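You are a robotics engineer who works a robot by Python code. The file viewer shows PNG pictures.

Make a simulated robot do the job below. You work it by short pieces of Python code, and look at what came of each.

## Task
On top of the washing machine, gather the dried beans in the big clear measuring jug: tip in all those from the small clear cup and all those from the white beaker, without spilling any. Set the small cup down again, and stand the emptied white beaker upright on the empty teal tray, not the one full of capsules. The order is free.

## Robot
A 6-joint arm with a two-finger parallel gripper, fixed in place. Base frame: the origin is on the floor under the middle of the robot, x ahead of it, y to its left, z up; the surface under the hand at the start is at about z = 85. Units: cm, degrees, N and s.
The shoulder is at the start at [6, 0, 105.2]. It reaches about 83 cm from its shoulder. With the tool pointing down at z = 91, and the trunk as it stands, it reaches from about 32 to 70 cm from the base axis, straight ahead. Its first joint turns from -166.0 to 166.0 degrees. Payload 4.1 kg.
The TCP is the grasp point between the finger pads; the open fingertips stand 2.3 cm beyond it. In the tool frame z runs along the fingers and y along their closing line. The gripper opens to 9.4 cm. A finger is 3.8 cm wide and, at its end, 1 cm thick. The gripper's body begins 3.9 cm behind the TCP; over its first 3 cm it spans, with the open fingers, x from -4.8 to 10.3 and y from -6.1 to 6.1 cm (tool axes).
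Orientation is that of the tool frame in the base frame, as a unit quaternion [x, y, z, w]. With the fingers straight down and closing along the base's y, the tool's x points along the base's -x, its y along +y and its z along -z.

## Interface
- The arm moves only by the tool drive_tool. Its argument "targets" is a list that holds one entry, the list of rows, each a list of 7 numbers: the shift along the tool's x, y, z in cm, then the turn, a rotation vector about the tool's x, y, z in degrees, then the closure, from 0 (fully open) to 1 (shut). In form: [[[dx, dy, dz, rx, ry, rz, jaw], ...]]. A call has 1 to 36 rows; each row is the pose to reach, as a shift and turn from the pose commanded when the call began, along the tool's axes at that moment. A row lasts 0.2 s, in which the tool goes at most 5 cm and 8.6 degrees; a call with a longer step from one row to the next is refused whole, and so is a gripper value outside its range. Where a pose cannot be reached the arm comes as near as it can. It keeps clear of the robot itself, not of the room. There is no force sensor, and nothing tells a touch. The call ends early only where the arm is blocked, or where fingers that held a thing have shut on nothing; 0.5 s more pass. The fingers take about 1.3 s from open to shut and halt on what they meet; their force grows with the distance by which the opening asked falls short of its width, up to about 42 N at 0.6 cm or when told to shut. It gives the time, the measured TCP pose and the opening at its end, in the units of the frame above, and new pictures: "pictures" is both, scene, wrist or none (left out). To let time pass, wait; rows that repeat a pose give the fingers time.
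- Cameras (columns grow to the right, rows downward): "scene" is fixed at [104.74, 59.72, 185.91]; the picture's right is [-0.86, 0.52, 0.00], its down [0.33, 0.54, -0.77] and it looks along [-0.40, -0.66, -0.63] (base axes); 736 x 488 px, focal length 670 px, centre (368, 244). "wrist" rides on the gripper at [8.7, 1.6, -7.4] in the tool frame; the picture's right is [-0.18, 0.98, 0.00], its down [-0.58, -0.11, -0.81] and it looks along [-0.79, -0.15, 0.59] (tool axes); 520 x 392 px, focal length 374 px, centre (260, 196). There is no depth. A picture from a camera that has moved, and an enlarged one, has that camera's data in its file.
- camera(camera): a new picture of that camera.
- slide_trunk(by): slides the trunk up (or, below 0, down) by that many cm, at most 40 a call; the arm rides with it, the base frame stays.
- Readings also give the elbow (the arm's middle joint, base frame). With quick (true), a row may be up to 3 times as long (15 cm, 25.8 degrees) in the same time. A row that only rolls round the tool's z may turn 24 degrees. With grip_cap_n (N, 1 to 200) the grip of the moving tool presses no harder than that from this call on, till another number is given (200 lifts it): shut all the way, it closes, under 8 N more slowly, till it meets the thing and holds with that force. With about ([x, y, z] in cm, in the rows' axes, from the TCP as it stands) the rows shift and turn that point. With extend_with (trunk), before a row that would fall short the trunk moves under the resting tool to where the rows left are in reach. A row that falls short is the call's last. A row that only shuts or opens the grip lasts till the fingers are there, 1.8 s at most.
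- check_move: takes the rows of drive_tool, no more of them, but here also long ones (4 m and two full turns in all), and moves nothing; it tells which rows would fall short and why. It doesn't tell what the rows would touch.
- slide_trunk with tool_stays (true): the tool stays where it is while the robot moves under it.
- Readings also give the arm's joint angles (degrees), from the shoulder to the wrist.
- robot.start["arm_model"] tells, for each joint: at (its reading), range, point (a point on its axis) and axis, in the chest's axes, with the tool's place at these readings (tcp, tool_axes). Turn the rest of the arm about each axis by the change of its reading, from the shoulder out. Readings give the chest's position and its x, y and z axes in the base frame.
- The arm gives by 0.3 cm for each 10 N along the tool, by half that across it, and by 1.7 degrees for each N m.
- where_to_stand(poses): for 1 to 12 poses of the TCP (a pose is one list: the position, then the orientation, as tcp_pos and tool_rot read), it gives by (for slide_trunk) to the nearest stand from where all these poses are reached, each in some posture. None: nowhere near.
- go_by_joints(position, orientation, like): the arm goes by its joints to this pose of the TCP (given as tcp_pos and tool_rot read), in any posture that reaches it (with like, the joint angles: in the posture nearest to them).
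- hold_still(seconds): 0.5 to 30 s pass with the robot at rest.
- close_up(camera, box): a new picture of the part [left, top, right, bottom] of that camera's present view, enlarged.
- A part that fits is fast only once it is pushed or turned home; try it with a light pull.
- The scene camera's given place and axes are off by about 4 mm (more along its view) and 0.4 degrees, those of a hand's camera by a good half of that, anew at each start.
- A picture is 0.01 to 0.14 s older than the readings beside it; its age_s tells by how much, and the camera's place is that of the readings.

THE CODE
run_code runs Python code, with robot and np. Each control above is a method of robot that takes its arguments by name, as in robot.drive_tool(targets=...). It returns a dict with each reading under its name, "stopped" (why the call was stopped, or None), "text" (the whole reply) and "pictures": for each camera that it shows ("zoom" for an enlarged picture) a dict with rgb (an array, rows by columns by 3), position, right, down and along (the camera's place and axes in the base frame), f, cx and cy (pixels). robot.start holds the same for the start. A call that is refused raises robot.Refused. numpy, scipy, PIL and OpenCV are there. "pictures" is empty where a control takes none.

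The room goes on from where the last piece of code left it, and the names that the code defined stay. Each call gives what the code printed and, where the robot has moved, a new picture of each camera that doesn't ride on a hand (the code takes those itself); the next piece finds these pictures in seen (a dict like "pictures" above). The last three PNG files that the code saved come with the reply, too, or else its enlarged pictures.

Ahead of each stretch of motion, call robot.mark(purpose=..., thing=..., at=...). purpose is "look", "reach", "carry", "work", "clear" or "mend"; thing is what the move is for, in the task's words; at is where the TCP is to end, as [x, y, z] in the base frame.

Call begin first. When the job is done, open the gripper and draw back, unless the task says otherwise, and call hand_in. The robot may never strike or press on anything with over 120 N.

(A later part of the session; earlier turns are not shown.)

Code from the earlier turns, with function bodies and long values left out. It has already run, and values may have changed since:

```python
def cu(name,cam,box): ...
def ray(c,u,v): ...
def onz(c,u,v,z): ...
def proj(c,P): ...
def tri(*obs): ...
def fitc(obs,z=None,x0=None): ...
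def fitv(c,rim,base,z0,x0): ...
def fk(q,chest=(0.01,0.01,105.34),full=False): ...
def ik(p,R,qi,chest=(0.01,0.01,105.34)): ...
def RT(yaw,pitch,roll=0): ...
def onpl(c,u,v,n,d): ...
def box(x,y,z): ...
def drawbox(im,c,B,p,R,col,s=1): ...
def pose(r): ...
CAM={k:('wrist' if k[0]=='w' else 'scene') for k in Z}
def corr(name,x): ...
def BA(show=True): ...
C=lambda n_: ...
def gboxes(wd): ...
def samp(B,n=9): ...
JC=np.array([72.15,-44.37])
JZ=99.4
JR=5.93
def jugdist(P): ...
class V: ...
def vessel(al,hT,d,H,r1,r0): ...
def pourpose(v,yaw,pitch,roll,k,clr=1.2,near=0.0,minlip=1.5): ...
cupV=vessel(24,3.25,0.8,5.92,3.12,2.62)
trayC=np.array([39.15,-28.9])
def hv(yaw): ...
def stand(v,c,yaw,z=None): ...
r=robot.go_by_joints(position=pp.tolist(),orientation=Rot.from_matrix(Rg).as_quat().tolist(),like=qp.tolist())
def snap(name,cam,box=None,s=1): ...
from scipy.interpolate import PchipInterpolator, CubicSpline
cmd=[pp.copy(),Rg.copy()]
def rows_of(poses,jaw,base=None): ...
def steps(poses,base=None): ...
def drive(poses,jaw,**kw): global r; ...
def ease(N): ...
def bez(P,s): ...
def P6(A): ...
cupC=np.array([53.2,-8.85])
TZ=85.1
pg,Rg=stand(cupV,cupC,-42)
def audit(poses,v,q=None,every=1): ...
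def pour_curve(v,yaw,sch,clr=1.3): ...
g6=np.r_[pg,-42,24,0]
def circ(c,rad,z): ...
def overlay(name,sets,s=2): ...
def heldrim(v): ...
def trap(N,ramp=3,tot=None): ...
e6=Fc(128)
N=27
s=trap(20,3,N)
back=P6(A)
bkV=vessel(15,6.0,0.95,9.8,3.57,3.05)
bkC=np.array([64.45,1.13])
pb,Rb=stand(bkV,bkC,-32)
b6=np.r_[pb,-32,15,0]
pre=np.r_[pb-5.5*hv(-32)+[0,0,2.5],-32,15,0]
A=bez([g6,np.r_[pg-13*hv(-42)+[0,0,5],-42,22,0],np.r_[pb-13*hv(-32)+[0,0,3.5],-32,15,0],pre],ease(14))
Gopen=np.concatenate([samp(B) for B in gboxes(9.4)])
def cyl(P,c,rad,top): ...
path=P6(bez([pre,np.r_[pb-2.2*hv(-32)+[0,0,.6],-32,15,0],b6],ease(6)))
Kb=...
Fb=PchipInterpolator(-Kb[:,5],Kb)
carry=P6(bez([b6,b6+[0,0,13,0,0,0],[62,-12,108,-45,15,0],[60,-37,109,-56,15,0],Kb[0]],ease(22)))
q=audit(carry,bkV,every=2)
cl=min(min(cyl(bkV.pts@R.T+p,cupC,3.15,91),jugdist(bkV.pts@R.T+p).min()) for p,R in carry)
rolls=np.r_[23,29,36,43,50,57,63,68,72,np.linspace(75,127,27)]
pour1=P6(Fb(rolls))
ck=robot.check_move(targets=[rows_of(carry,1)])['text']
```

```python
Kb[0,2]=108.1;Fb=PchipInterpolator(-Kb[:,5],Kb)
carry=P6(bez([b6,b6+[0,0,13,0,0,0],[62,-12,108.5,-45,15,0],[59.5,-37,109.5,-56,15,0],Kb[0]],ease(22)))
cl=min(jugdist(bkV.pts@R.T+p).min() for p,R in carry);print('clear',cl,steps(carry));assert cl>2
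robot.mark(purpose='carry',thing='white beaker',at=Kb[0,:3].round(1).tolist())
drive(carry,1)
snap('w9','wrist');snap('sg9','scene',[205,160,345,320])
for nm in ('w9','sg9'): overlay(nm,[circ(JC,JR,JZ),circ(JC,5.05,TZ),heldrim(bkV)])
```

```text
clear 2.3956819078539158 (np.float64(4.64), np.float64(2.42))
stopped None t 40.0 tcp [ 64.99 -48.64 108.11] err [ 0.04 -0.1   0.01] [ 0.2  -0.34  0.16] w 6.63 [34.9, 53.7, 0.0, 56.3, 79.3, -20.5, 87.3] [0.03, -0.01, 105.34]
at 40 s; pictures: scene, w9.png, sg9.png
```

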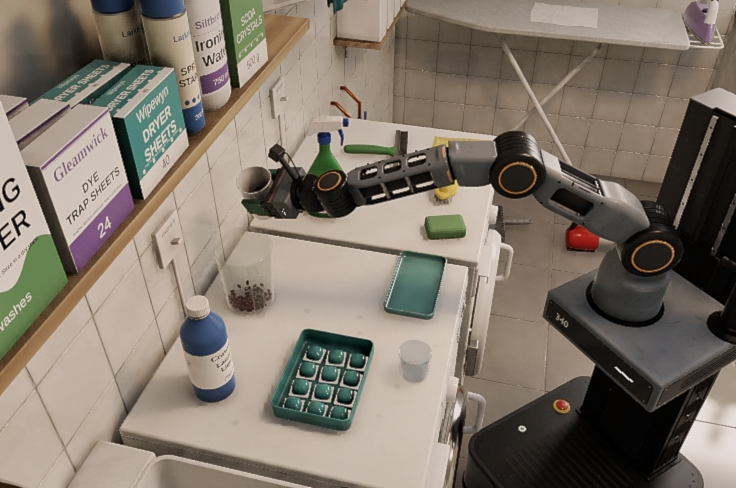

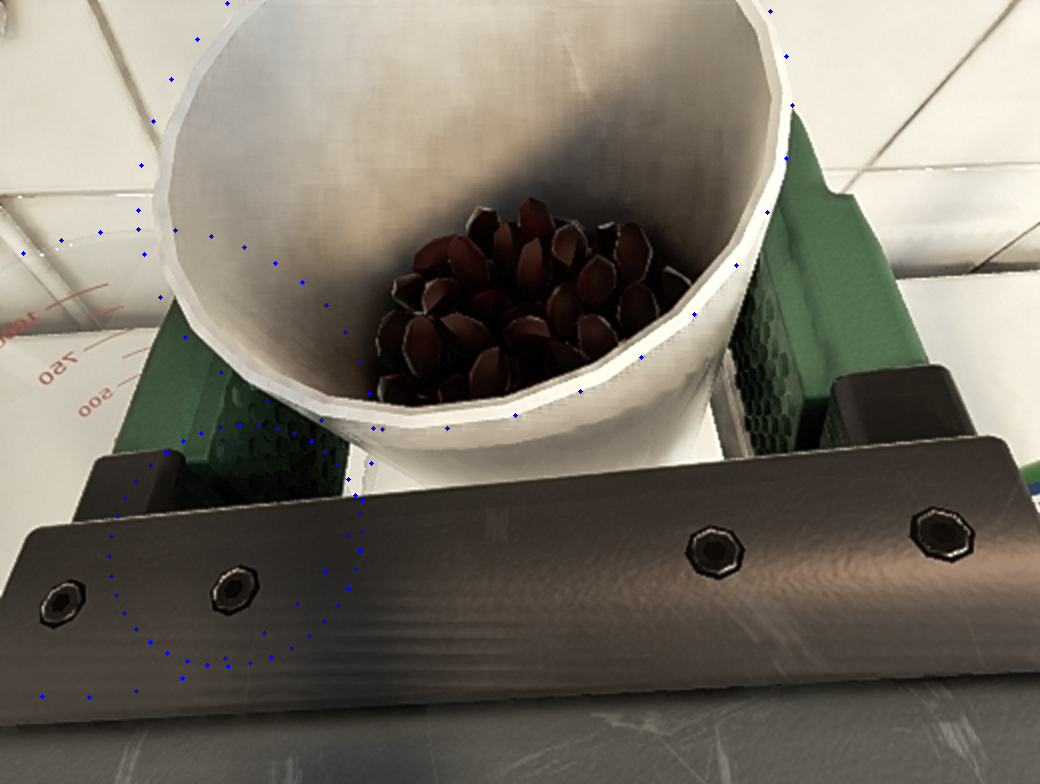

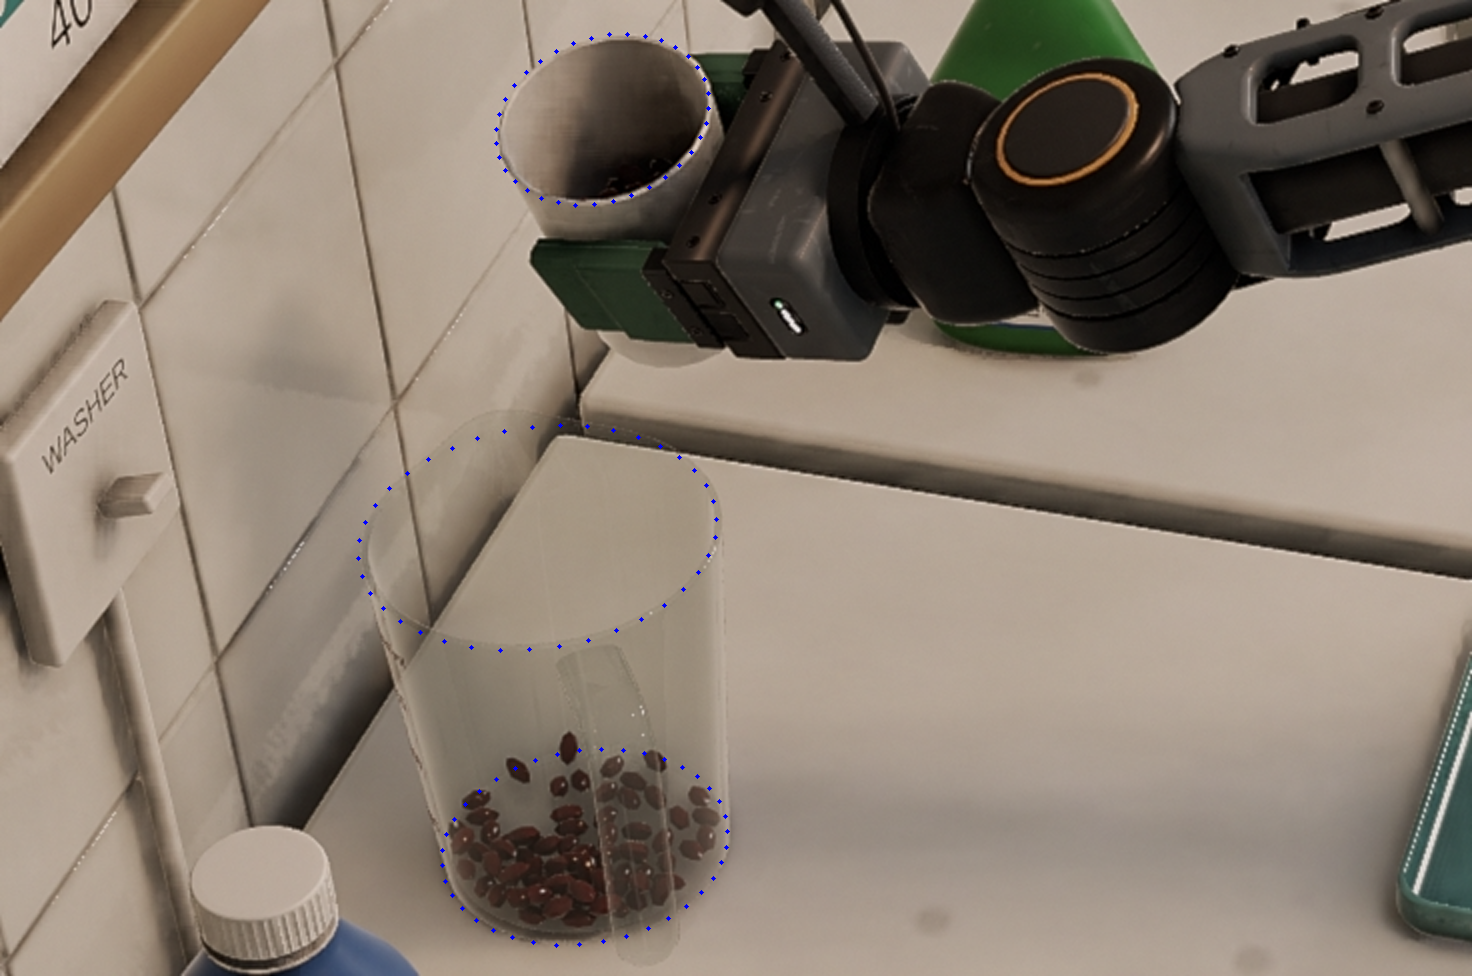

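```python
rolls=np.r_[23,29,36,43,50,57,63,68,72,np.linspace(75,128,27)]
pour1=P6(Fb(rolls));print(len(pour1),steps(pour1))
ck=robot.check_move(targets=[rows_of(pour1,1)])['text'];print(ck)
assert 'every row is in reach' in ck
robot.mark(purpose='work',thing='pour the beans from the white beaker into the measuring jug',at=pour1[-1][0].round(1).tolist())
drive(pour1,1)
snap('w10','wrist',s=2);snap('sg10','scene',[195,170,345,330],s=2);
```

```text
36 (np.float64(0.46), np.float64(7.0))
every row is in reach
stopped None t 47.6 tcp [ 69.81 -46.25 106.67] err [-0.09  0.06  0.1 ] [ 0.25 -0.02 -0.04] w 6.59 [30.5, 63.5, 0.0, 44.0, 73.4, -26.5, -15.4] [0.02, 0.01, 105.34]
at 48 s; pictures: scene, w10.png, sg10.png
```

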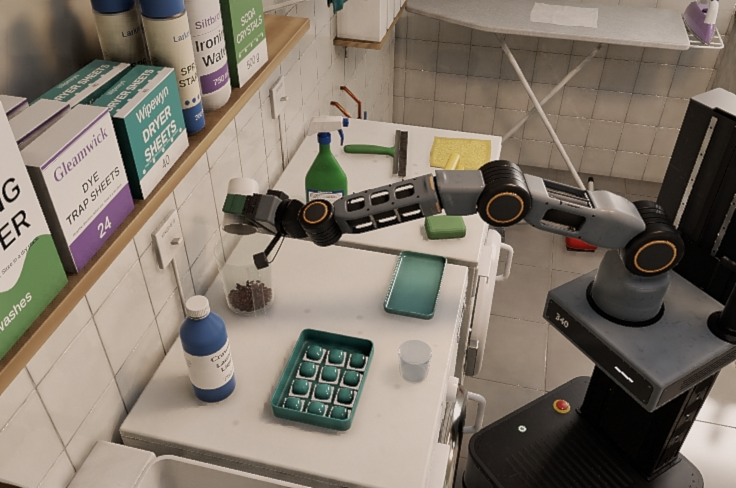

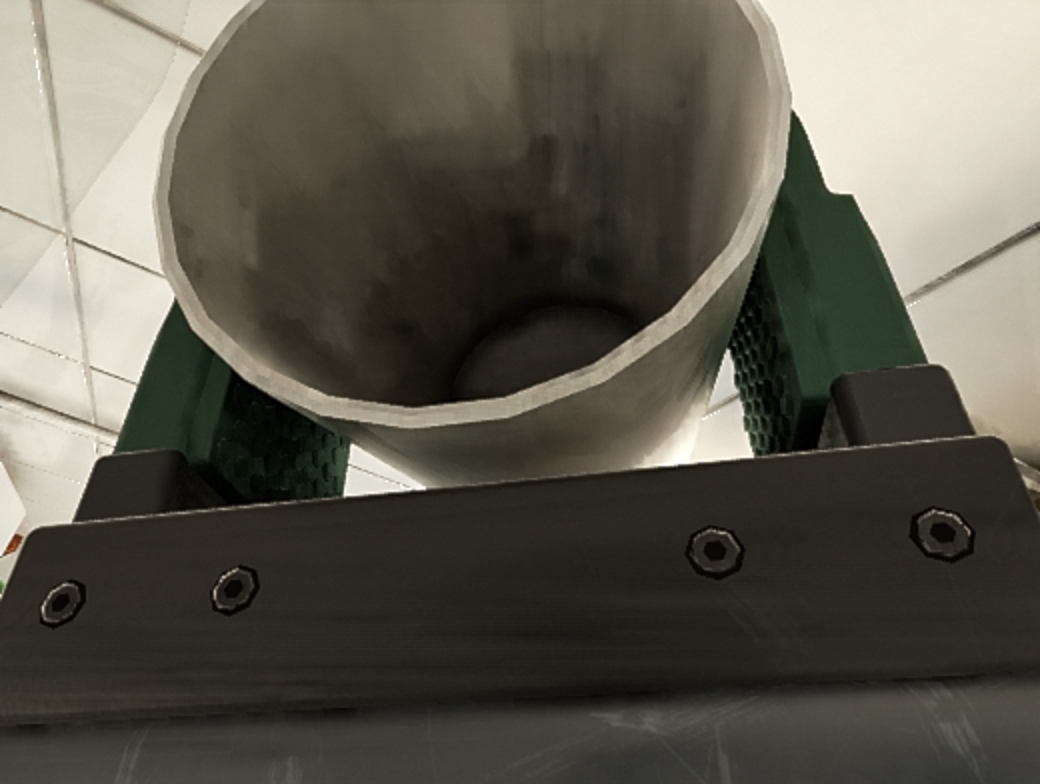

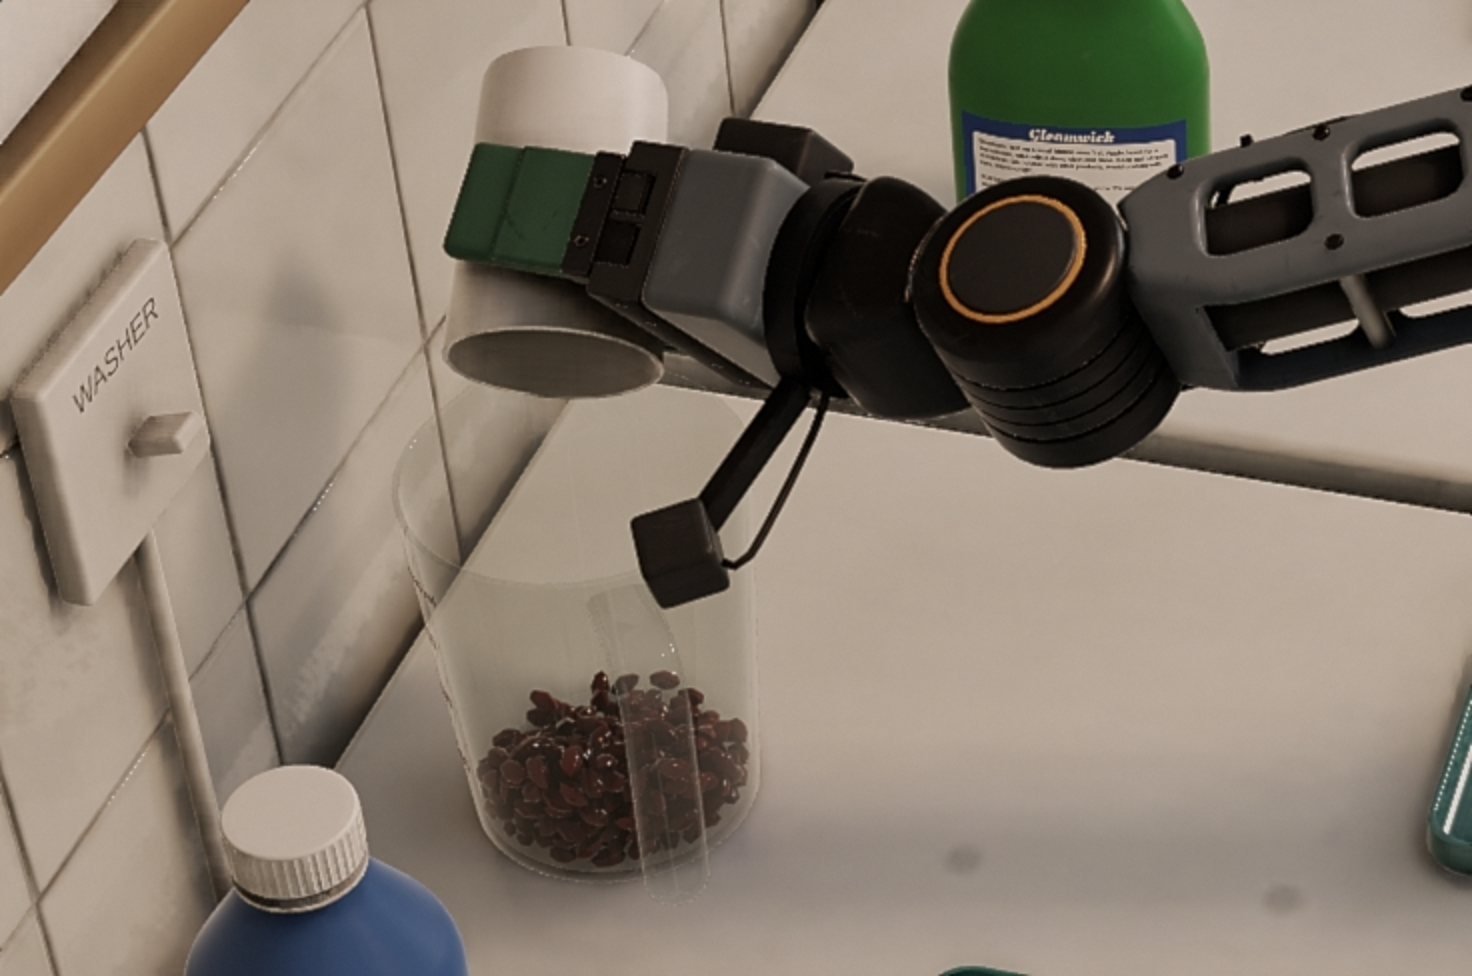

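```python
c=C('stray')
def line(a,b,z): p,q=onz(c,*a,z)[:2],onz(c,*b,z)[:2];return p,(q-p)/np.linalg.norm(q-p)
bot=onz(c,330,441,TZ)
for h in (1.3,1.5,1.7,1.9): print(h,(onz(c,331,408,TZ+h)-bot).round(2))
zr=TZ+1.6
L=[line((279,88),(189,362),zr),line((215,393),(435,431),zr),line((478,412),(550,125),zr),line((525,92),(325,60),zr)]
cs=[]
for a,b in zip(L,L[1:]+L[:1]):
    t=np.linalg.solve(np.c_[a[1],-b[1]],b[0]-a[0]);cs.append(a[0]+t[0]*a[1])
cs=np.array(cs);print(cs.round(1),cs.mean(0).round(2),np.linalg.norm(cs-np.roll(cs,1,0),axis=1).round(1))
print('wrist check corner',onz(C('w0'),912/3,186/3,zr))
trayC=cs.mean(0)+1.0*np.array([.707,.707])
for yaw in (-75,-80,-85,-90):
    p,R=stand(bkV,trayC,yaw,TZ+.25);print(yaw,[np.round(a,1) for a in ik(p,R,[20,35,0,128,45,-48,165])],ik(p-8*hv(yaw)+[0,0,4],R,[20,35,0,128,45,-48,165])[0].round(1))
pt,Rt=stand(bkV,trayC,-82,TZ+.25);t6=np.r_[pt,-82,15,0]
e6=Fb(128);N=26;A=np.zeros((N,6));up=t6[:4]+[0,0,2.2,0]
A[:,:4]=bez([e6[:4],e6[:4]+[-3,1,5,0],[56,-39,110,-62],[43,-30,106,-78],up+[0,0,8,0],up],ease(N))
s=trap(20,3,N);A[:,4]=e6[4]+(15-e6[4])*s;A[:,5]=e6[5]*(1-s)
back=P6(A);print(steps(back));audit(back,bkV)
print(robot.check_move(targets=[rows_of(back+[(pt,Rt)],1)])['text']);print('spray',onz(C('s0'),327,208,86))
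```

```text
Traceback (most recent call last):
  File "code24", line 1, in <module>
    c=C('stray')
  File "code7", line 29, in <lambda>
    X=BA();z0=X[12];C=lambda n_:corr(n_,X)
                                ~~~~^^^^^^
  File "code7", line 6, in corr
    e=x[:6] if CAM[name]=='scene' else x[6:12]
               ~~~^^^^^^
KeyError: 'stray'
at 48 s; pictures: none, as the robot has not moved
```

```python
CAM['stray']='scene';c=C('stray')
def line(a,b,z): p,q=onz(c,*a,z)[:2],onz(c,*b,z)[:2];return p,(q-p)/np.linalg.norm(q-p)
bot=onz(c,330,441,TZ)
for h in (1.3,1.5,1.7,1.9): print(h,(onz(c,331,408,TZ+h)-bot).round(2))
zr=TZ+1.6
L=[line((279,88),(189,362),zr),line((215,393),(435,431),zr),line((478,412),(550,125),zr),line((525,92),(325,60),zr)]
cs=[]
for a,b in zip(L,L[1:]+L[:1]):
    t=np.linalg.solve(np.c_[a[1],-b[1]],b[0]-a[0]);cs.append(a[0]+t[0]*a[1])
cs=np.array(cs);print(cs.round(1),cs.mean(0).round(2),np.linalg.norm(cs-np.roll(cs,1,0),axis=1).round(1))
print('wrist check corner',onz(C('w0'),912/3,186/3,zr))
trayC=cs.mean(0)+1.0*np.array([.707,.707])
for yaw in (-75,-80,-85,-90):
    p,R=stand(bkV,trayC,yaw,TZ+.25);print(yaw,[np.round(a,1) for a in ik(p,R,[20,35,0,128,45,-48,165])],ik(p-8*hv(yaw)+[0,0,4],R,[20,35,0,128,45,-48,165])[0].round(1))
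pt,Rt=stand(bkV,trayC,-82,TZ+.25);t6=np.r_[pt,-82,15,0]
e6=Fb(128);N=26;A=np.zeros((N,6));up=t6[:4]+[0,0,2.2,0]
A[:,:4]=bez([e6[:4],e6[:4]+[-3,1,5,0],[56,-39,110,-62],[43,-30,106,-78],up+[0,0,8,0],up],ease(N))
s=trap(20,3,N);A[:,4]=e6[4]+(15-e6[4])*s;A[:,5]=e6[5]*(1-s)
back=P6(A);print(steps(back));audit(back,bkV)
print(robot.check_move(targets=[rows_of(back+[(pt,Rt)],1)])['text']);print('spray',onz(C('s0'),327,208,86))
```

```text
1.3 [-0.21 -0.34  1.3 ]
1.5 [-0.09 -0.18  1.5 ]
1.7 [ 0.03 -0.01  1.7 ]
1.9 [0.14 0.15 1.9 ]
[[ 49.8 -25.9]
 [ 42.2 -18.2]
 [ 28.2 -32.2]
 [ 35.9 -39.9]] [ 39.01 -29.04] [19.8 10.8 19.7 10.9]
wrist check corner [ 49.44649131 -25.97186178  86.7       ]
-75 [array([ 20.6,  36.2,   0. , 133.4,  57.2, -69.1, 170.9]), np.float64(0.0)] [  6.7  25.    0.  142.8  71.8 -70.8 168. ]
-80 [array([ 19.1,  37. ,   0. , 130.8,  64.4, -69.4, 168.6]), np.float64(0.0)] [  5.3  26.7   0.  138.6  79.  -71.6 165.1]
-85 [array([ 17.9,  38. ,   0. , 128. ,  71.3, -70. , 166.2]), np.float64(0.0)] [  4.4  28.5   0.  134.2  85.6 -72.9 162.2]
-90 [array([ 17. ,  39. ,   0. , 125. ,  77.8, -70.9, 163.8]), np.float64(0.0)] [  3.9  30.5   0.  129.7  91.5 -74.6 159.5]
(np.float64(3.16), np.float64(8.42))
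0 [ 69.8 -46.3 106.7] tilt 122 [ 30.  63.  45.  72. -27. -13.] dq 3 e 0.00 jug 2.6 low 101.4
1 [ 69.6 -46.2 107. ] tilt 118 [ 31.  62.  46.  72. -27.  -9.] dq 4 e 0.00 jug 2.9 low 101.7
2 [ 69.2 -46.1 107.4] tilt 113 [ 31.  61.  48.  72. -27.  -3.] dq 6 e 0.00 jug 3.3 low 102.1
3 [ 68.6 -45.8 107.9] tilt 106 [ 31.  58.  51.  71. -27.   6.] dq 9 e 0.00 jug 3.7 low 102.6
4 [ 67.8 -45.4 108.4] tilt 99 [ 31.  56.  55.  70. -27.  16.] dq 9 e 0.00 jug 4.2 low 103.1
5 [ 66.6 -44.7 108.8] tilt 91 [ 31.  52.  61.  68. -28.  26.] dq 10 e 0.00 jug 4.5 low 103.7
6 [ 65.1 -43.9 109.2] tilt 84 [ 30.  48.  67.  66. -30.  36.] dq 11 e 0.00 jug 4.8 low 104.1
7 [ 63.2 -42.9 109.3] tilt 77 [ 30.  44.  74.  64. -32.  47.] dq 11 e 0.00 jug 5.2 low 104.0
8 [ 61.1 -41.6 109.3] tilt 69 [ 30.  40.  81.  62. -35.  58.] dq 11 e 0.00 jug 6.0 low 103.9
9 [ 58.7 -40.1 109. ] tilt 62 [ 29.  36.  88.  62. -38.  68.] dq 10 e 0.00 jug 7.4 low 103.4
10 [ 56.1 -38.5 108.6] tilt 55 [ 28.  32.  96.  62. -41.  78.] dq 10 e 0.00 jug 9.2 low 102.6
11 [ 53.5 -36.9 107.9] tilt 48 [ 27.  29. 102.  62. -45.  88.] dq 10 e 0.00 jug 11.4 low 101.6
12 [ 51.  -35.2 107.1] tilt 40 [ 26.  26. 109.  63. -49.  98.] dq 10 e 0.00 jug 13.7 low 100.5
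13 [ 48.6 -33.6 106.1] tilt 33 [ 25.  23. 114.  65. -52. 107.] dq 10 e 0.00 jug 15.9 low 99.4
14 [ 46.4 -32.2 104.9] tilt 26 [ 24.  22. 119.  66. -55. 117.] dq 10 e 0.00 jug 18.0 low 98.2
15 [ 44.6 -30.9 103.7] tilt 18 [ 22.  21. 123.  68. -58. 127.] dq 10 e 0.00 jug 19.9 low 97.1
16 [ 43.  -29.8 102.4] tilt 11 [ 21.  21. 126.  69. -60. 137.] dq 10 e 0.00 jug 21.5 low 95.9
17 [ 41.8 -29.  101.1] tilt 5 [ 20.  22. 128.  70. -62. 146.] dq 8 e 0.00 jug 22.8 low 94.8
18 [ 40.9 -28.4  99.7] tilt 2 [ 20.  23. 130.  70. -64. 152.] dq 6 e 0.00 jug 23.8 low 93.6
19 [ 40.3 -27.9  98.4] tilt 0 [ 19.  25. 131.  70. -65. 156.] dq 4 e 0.00 jug 24.5 low 92.4
20 [ 40.  -27.7  97.1] tilt 0 [ 19.  27. 131.  70. -66. 159.] dq 2 e 0.00 jug 25.0 low 91.1
21 [ 39.7 -27.5  96. ] tilt 0 [ 19.  29. 131.  69. -67. 161.] dq 2 e 0.00 jug 25.4 low 90.0
22 [ 39.6 -27.4  95. ] tilt 0 [ 19.  30. 131.  69. -68. 162.] dq 2 e 0.00 jug 25.6 low 89.0
23 [ 39.6 -27.4  94.2] tilt 0 [ 19.  32. 131.  69. -68. 164.] dq 1 e 0.00 jug 25.6 low 88.2
24 [ 39.6 -27.4  93.7] tilt 0 [ 19.  33. 131.  68. -68. 164.] dq 1 e 0.00 jug 25.7 low 87.7
25 [ 39.6 -27.4  93.6] tilt 0 [ 19.  33. 131.  68. -68. 165.] dq 0 e 0.00 jug 25.7 low 87.5
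every row is in reach
spray [ 42.5214134  -64.21871153  86.        ]
at 48 s; pictures: scene
```

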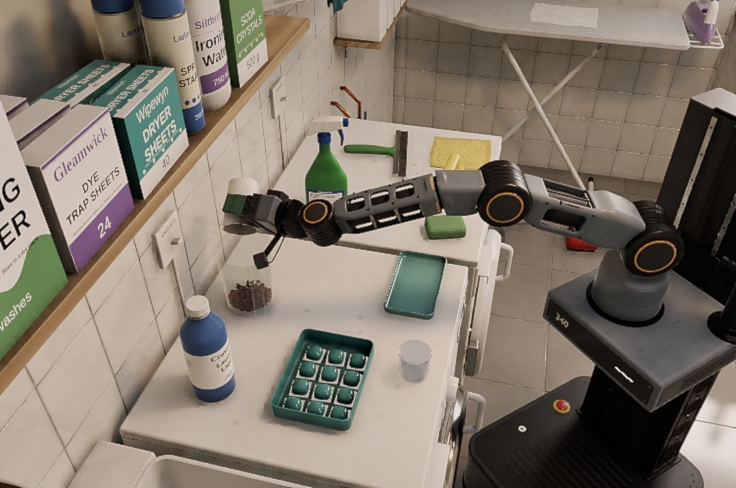

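```python
pt,Rt=stand(bkV,trayC,-82,TZ+.33);t6=np.r_[pt,-82,15,0]
N=29;A=np.zeros((N,6))
A[:,:4]=bez([e6[:4],e6[:4]+[-3,1,5,0],[55,-38,110,-63],[41,-28.5,106,-80],t6[:4]+[0,0,8,0],t6[:4]],ease(N))
s=trap(21,3,N);A[:,4]=e6[4]+(15-e6[4])*s;A[:,5]=e6[5]*(1-s)
back=P6(A);print(steps(back));audit(back,bkV,every=3)
ck=robot.check_move(targets=[rows_of(back,1)])['text'];print(ck);assert 'every row is in reach' in ck
robot.mark(purpose='carry',thing='white beaker',at=pt.round(1).tolist())
drive(back,1)
snap('w11','wrist',s=2);snap('sg11','scene',[360,220,500,350],s=2);
```

```text
(np.float64(2.95), np.float64(7.93))
0 [ 69.8 -46.3 106.7] tilt 122 [ 30.  63.  45.  72. -27. -13.] dq 3 e 0.00 jug 2.6 low 101.3
3 [ 68.9 -45.9 107.7] tilt 107 [ 31.  59.  50.  72. -27.   4.] dq 8 e 0.00 jug 3.5 low 102.4
6 [ 66.  -44.4 108.9] tilt 86 [ 30.  51.  63.  67. -29.  32.] dq 10 e 0.00 jug 4.5 low 103.9
9 [ 60.6 -41.2 109.2] tilt 66 [ 29.  39.  83.  63. -36.  62.] dq 10 e 0.00 jug 6.3 low 103.8
12 [ 53.6 -36.7 107.9] tilt 45 [ 27.  28. 102.  63. -45.  90.] dq 9 e 0.00 jug 11.4 low 101.5
15 [ 46.9 -32.4 105.1] tilt 24 [ 24.  22. 118.  66. -55. 118.] dq 9 e 0.00 jug 17.6 low 98.3
18 [ 42.3 -29.3 101.1] tilt 5 [ 21.  22. 128.  69. -61. 146.] dq 8 e 0.00 jug 22.3 low 94.9
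21 [ 40.2 -27.8  97. ] tilt 0 [ 19.  27. 131.  69. -66. 159.] dq 3 e 0.00 jug 24.8 low 91.0
24 [ 39.6 -27.4  93.5] tilt 0 [ 19.  33. 131.  68. -68. 165.] dq 2 e 0.00 jug 25.6 low 87.5
27 [ 39.6 -27.4  91.6] tilt 0 [ 19.  37. 130.  67. -69. 167.] dq 1 e 0.00 jug 25.8 low 85.6
28 [ 39.6 -27.4  91.4] tilt 0 [ 19.  37. 130.  67. -70. 168.] dq 0 e 0.00 jug 25.8 low 85.4
every row is in reach
stopped None t 53.8 tcp [ 39.67 -27.26  91.55] err [0.09 0.14 0.12] [0.14 0.16 0.06] w 6.59 [18.6, 36.7, 0.0, 129.8, 67.1, -69.2, 167.0] [-0.0, 0.02, 105.34]
at 54 s; pictures: scene, w11.png, sg11.png
```

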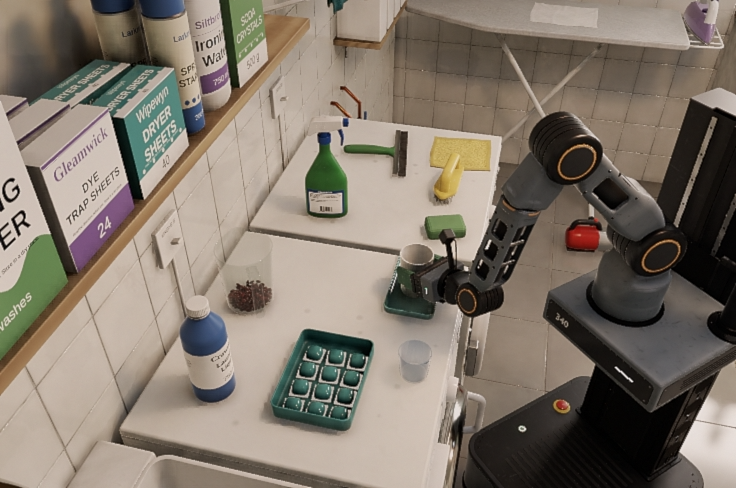

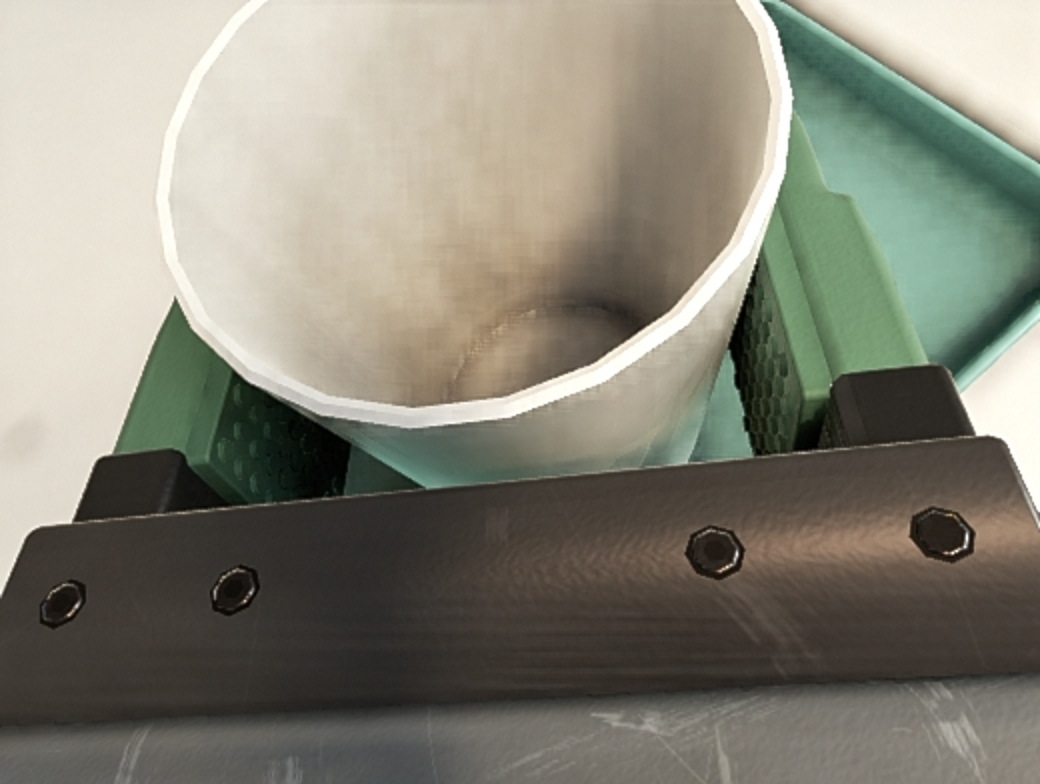

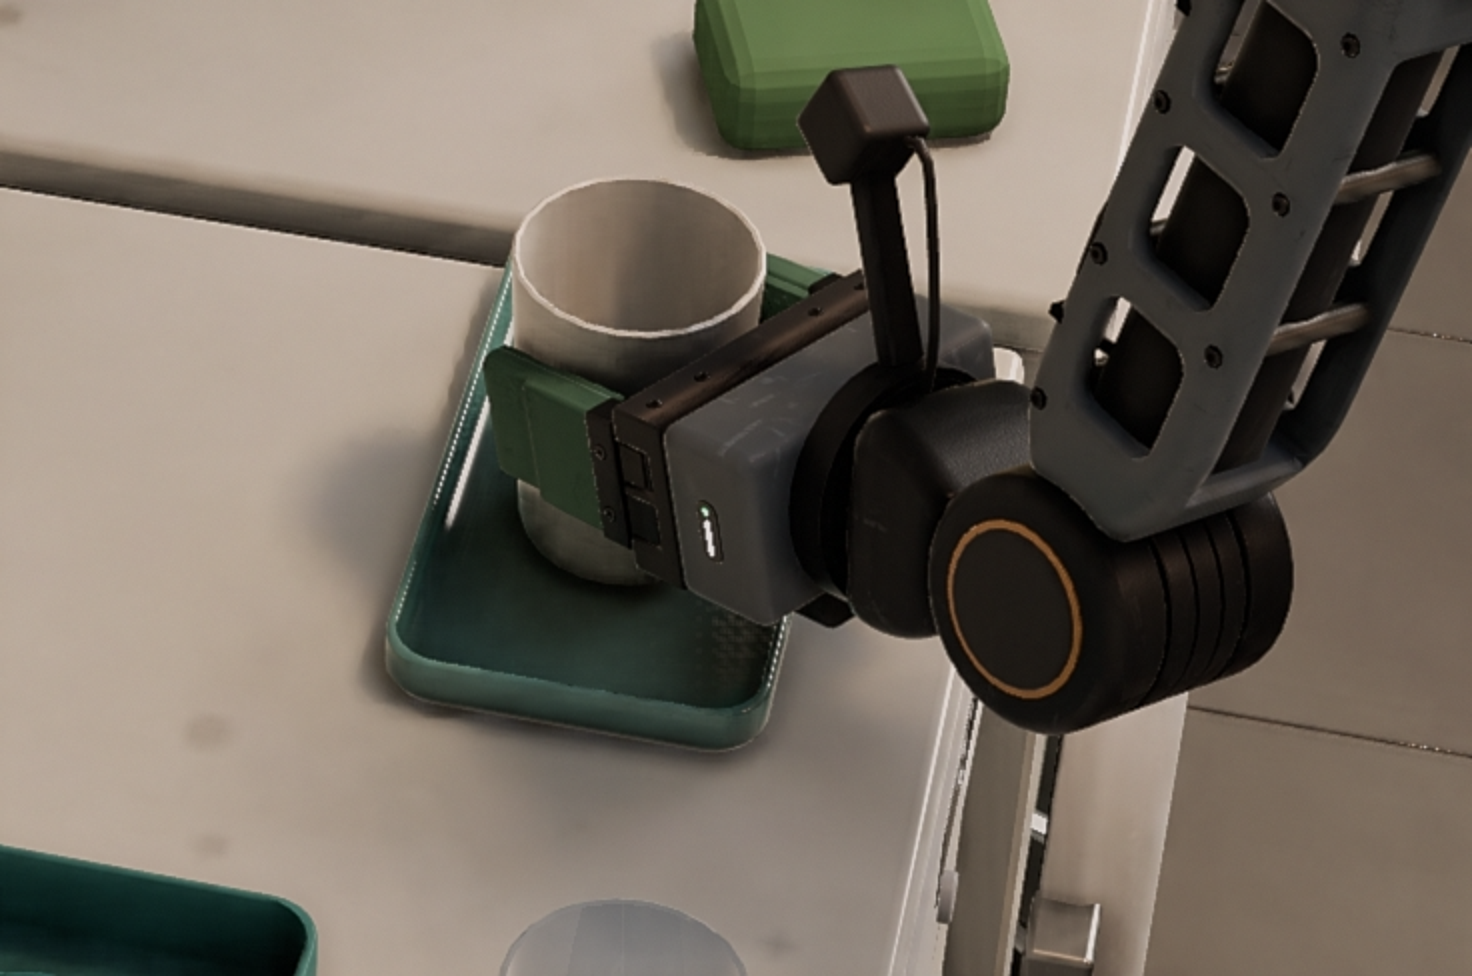

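```python
h=hv(-82)
path=[(p,Rt) for p in bez([pt,pt-6*h+[0,0,3],pt-7*h+[0,0,19]],ease(11))]
print(steps(path),[cyl(Gopen@R.T+p,trayC,3.57,95.2).round(1) for p,R in path]);audit(path,bkV,every=5)
ck=robot.check_move(targets=[rows_of(path,0)])['text'];print(ck);assert 'every row is in reach' in ck
robot.mark(purpose='clear',thing='white beaker',at=path[-1][0].round(1).tolist())
drive([tuple(cmd)],0);assert r['gripper_width']>9
drive(path,0)
snap('w12','wrist',s=2);snap('sg12','scene',[110,215,500,488],s=2);snap('sg13','scene',[260,315,440,440],s=2);
```

```text
(np.float64(3.08), np.float64(0.0)) [np.float64(0.8), np.float64(1.1), np.float64(1.1), np.float64(1.4), np.float64(2.1), np.float64(3.2), np.float64(5.5), np.float64(8.3), np.float64(10.9), np.float64(12.8), np.float64(13.5)]
0 [ 39.5 -27.1  91.6] tilt 0 [ 18.  37. 130.  68. -70. 167.] dq 1 e 0.00 jug 26.0 low 85.6
5 [ 38.9 -22.2  99. ] tilt 0 [ 10.  21. 136.  79. -69. 157.] dq 5 e 0.00 jug 28.8 low 93.0
10 [ 38.6 -20.5 110.4] tilt 0 [  7.   1. 134.  90. -69. 133.] dq 2 e 0.00 jug 31.9 low 104.4
every row is in reach
stopped None t 54.8 tcp [ 39.63 -27.46  91.49] err [ 0.05 -0.06  0.06] [0.03 0.14 0.18] w 9.46 [18.5, 37.1, 0.0, 129.6, 67.4, -69.5, 167.2] [0.01, 0.01, 105.34]
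stopped None t 57.5 tcp [ 38.59 -20.4  110.53] err [-0.02  0.06  0.1 ] [0.03 0.14 0.18] w 9.46 [6.6, 0.8, 0.0, 134.3, 90.6, -69.2, 133.0] [0.01, 0.02, 105.34]
at 57 s; pictures: scene, w12.png, sg12.png, sg13.png
```

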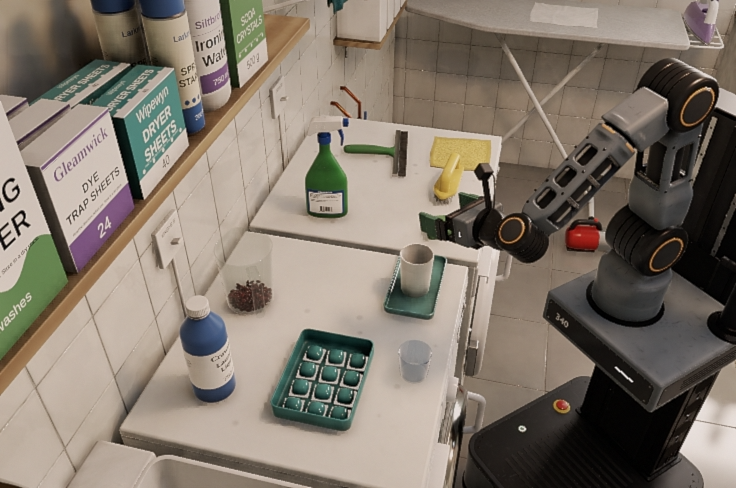

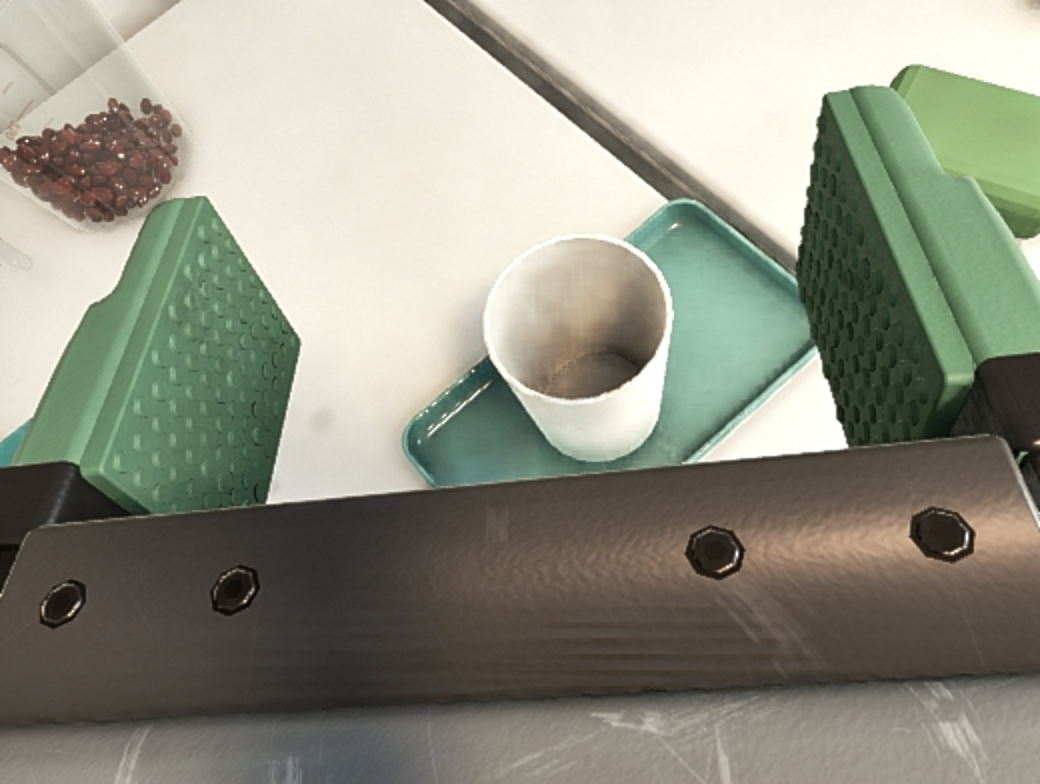

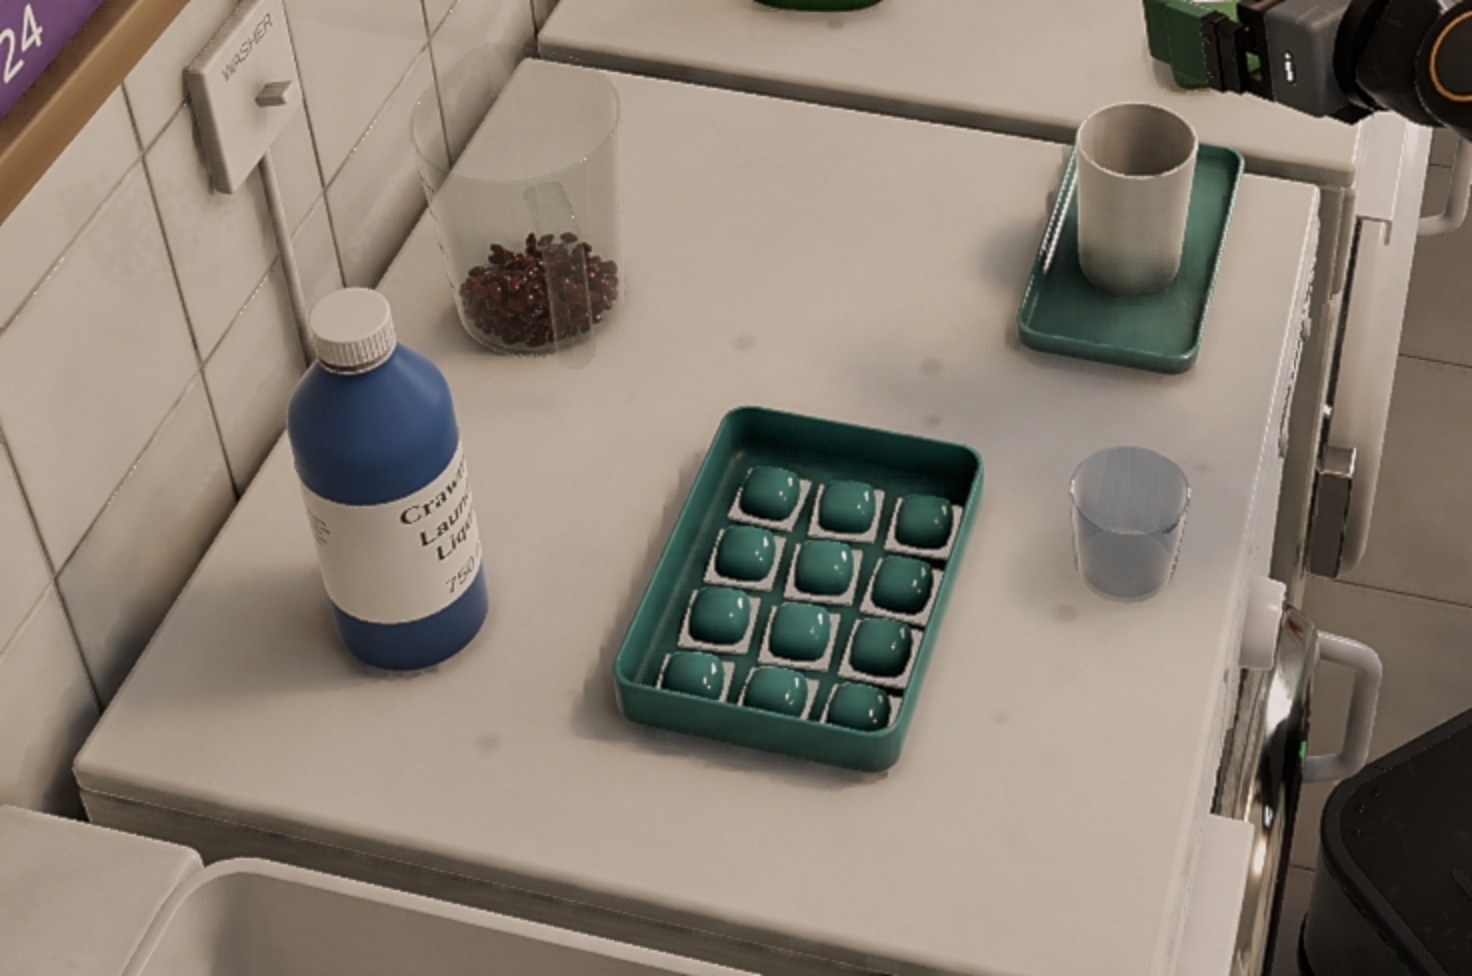

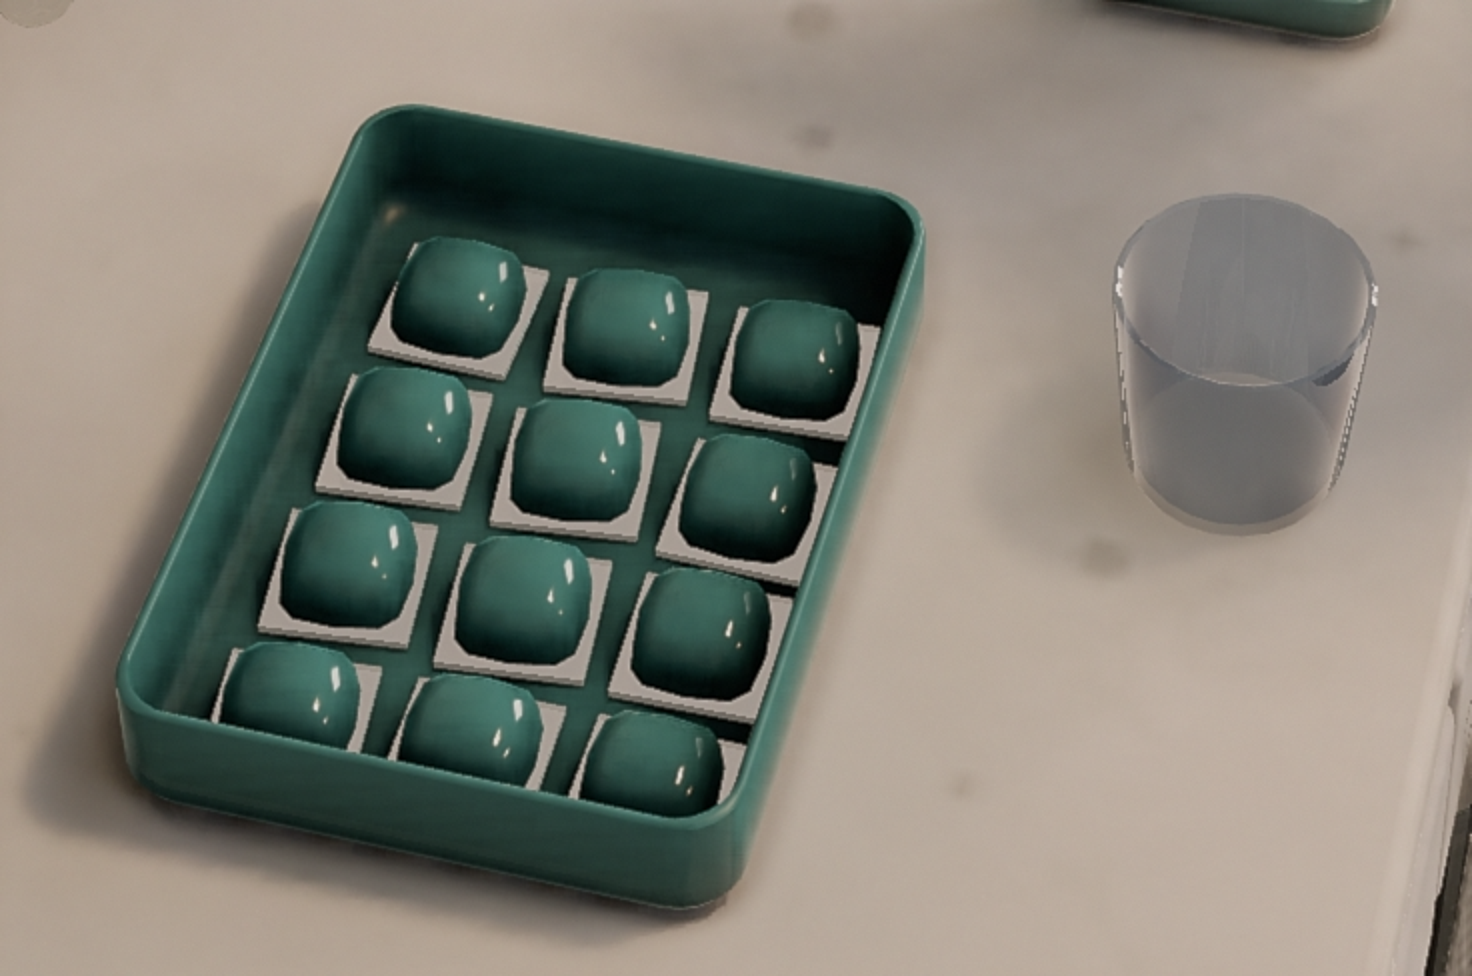

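Request:
hand_in()

```text
Handed in.
```

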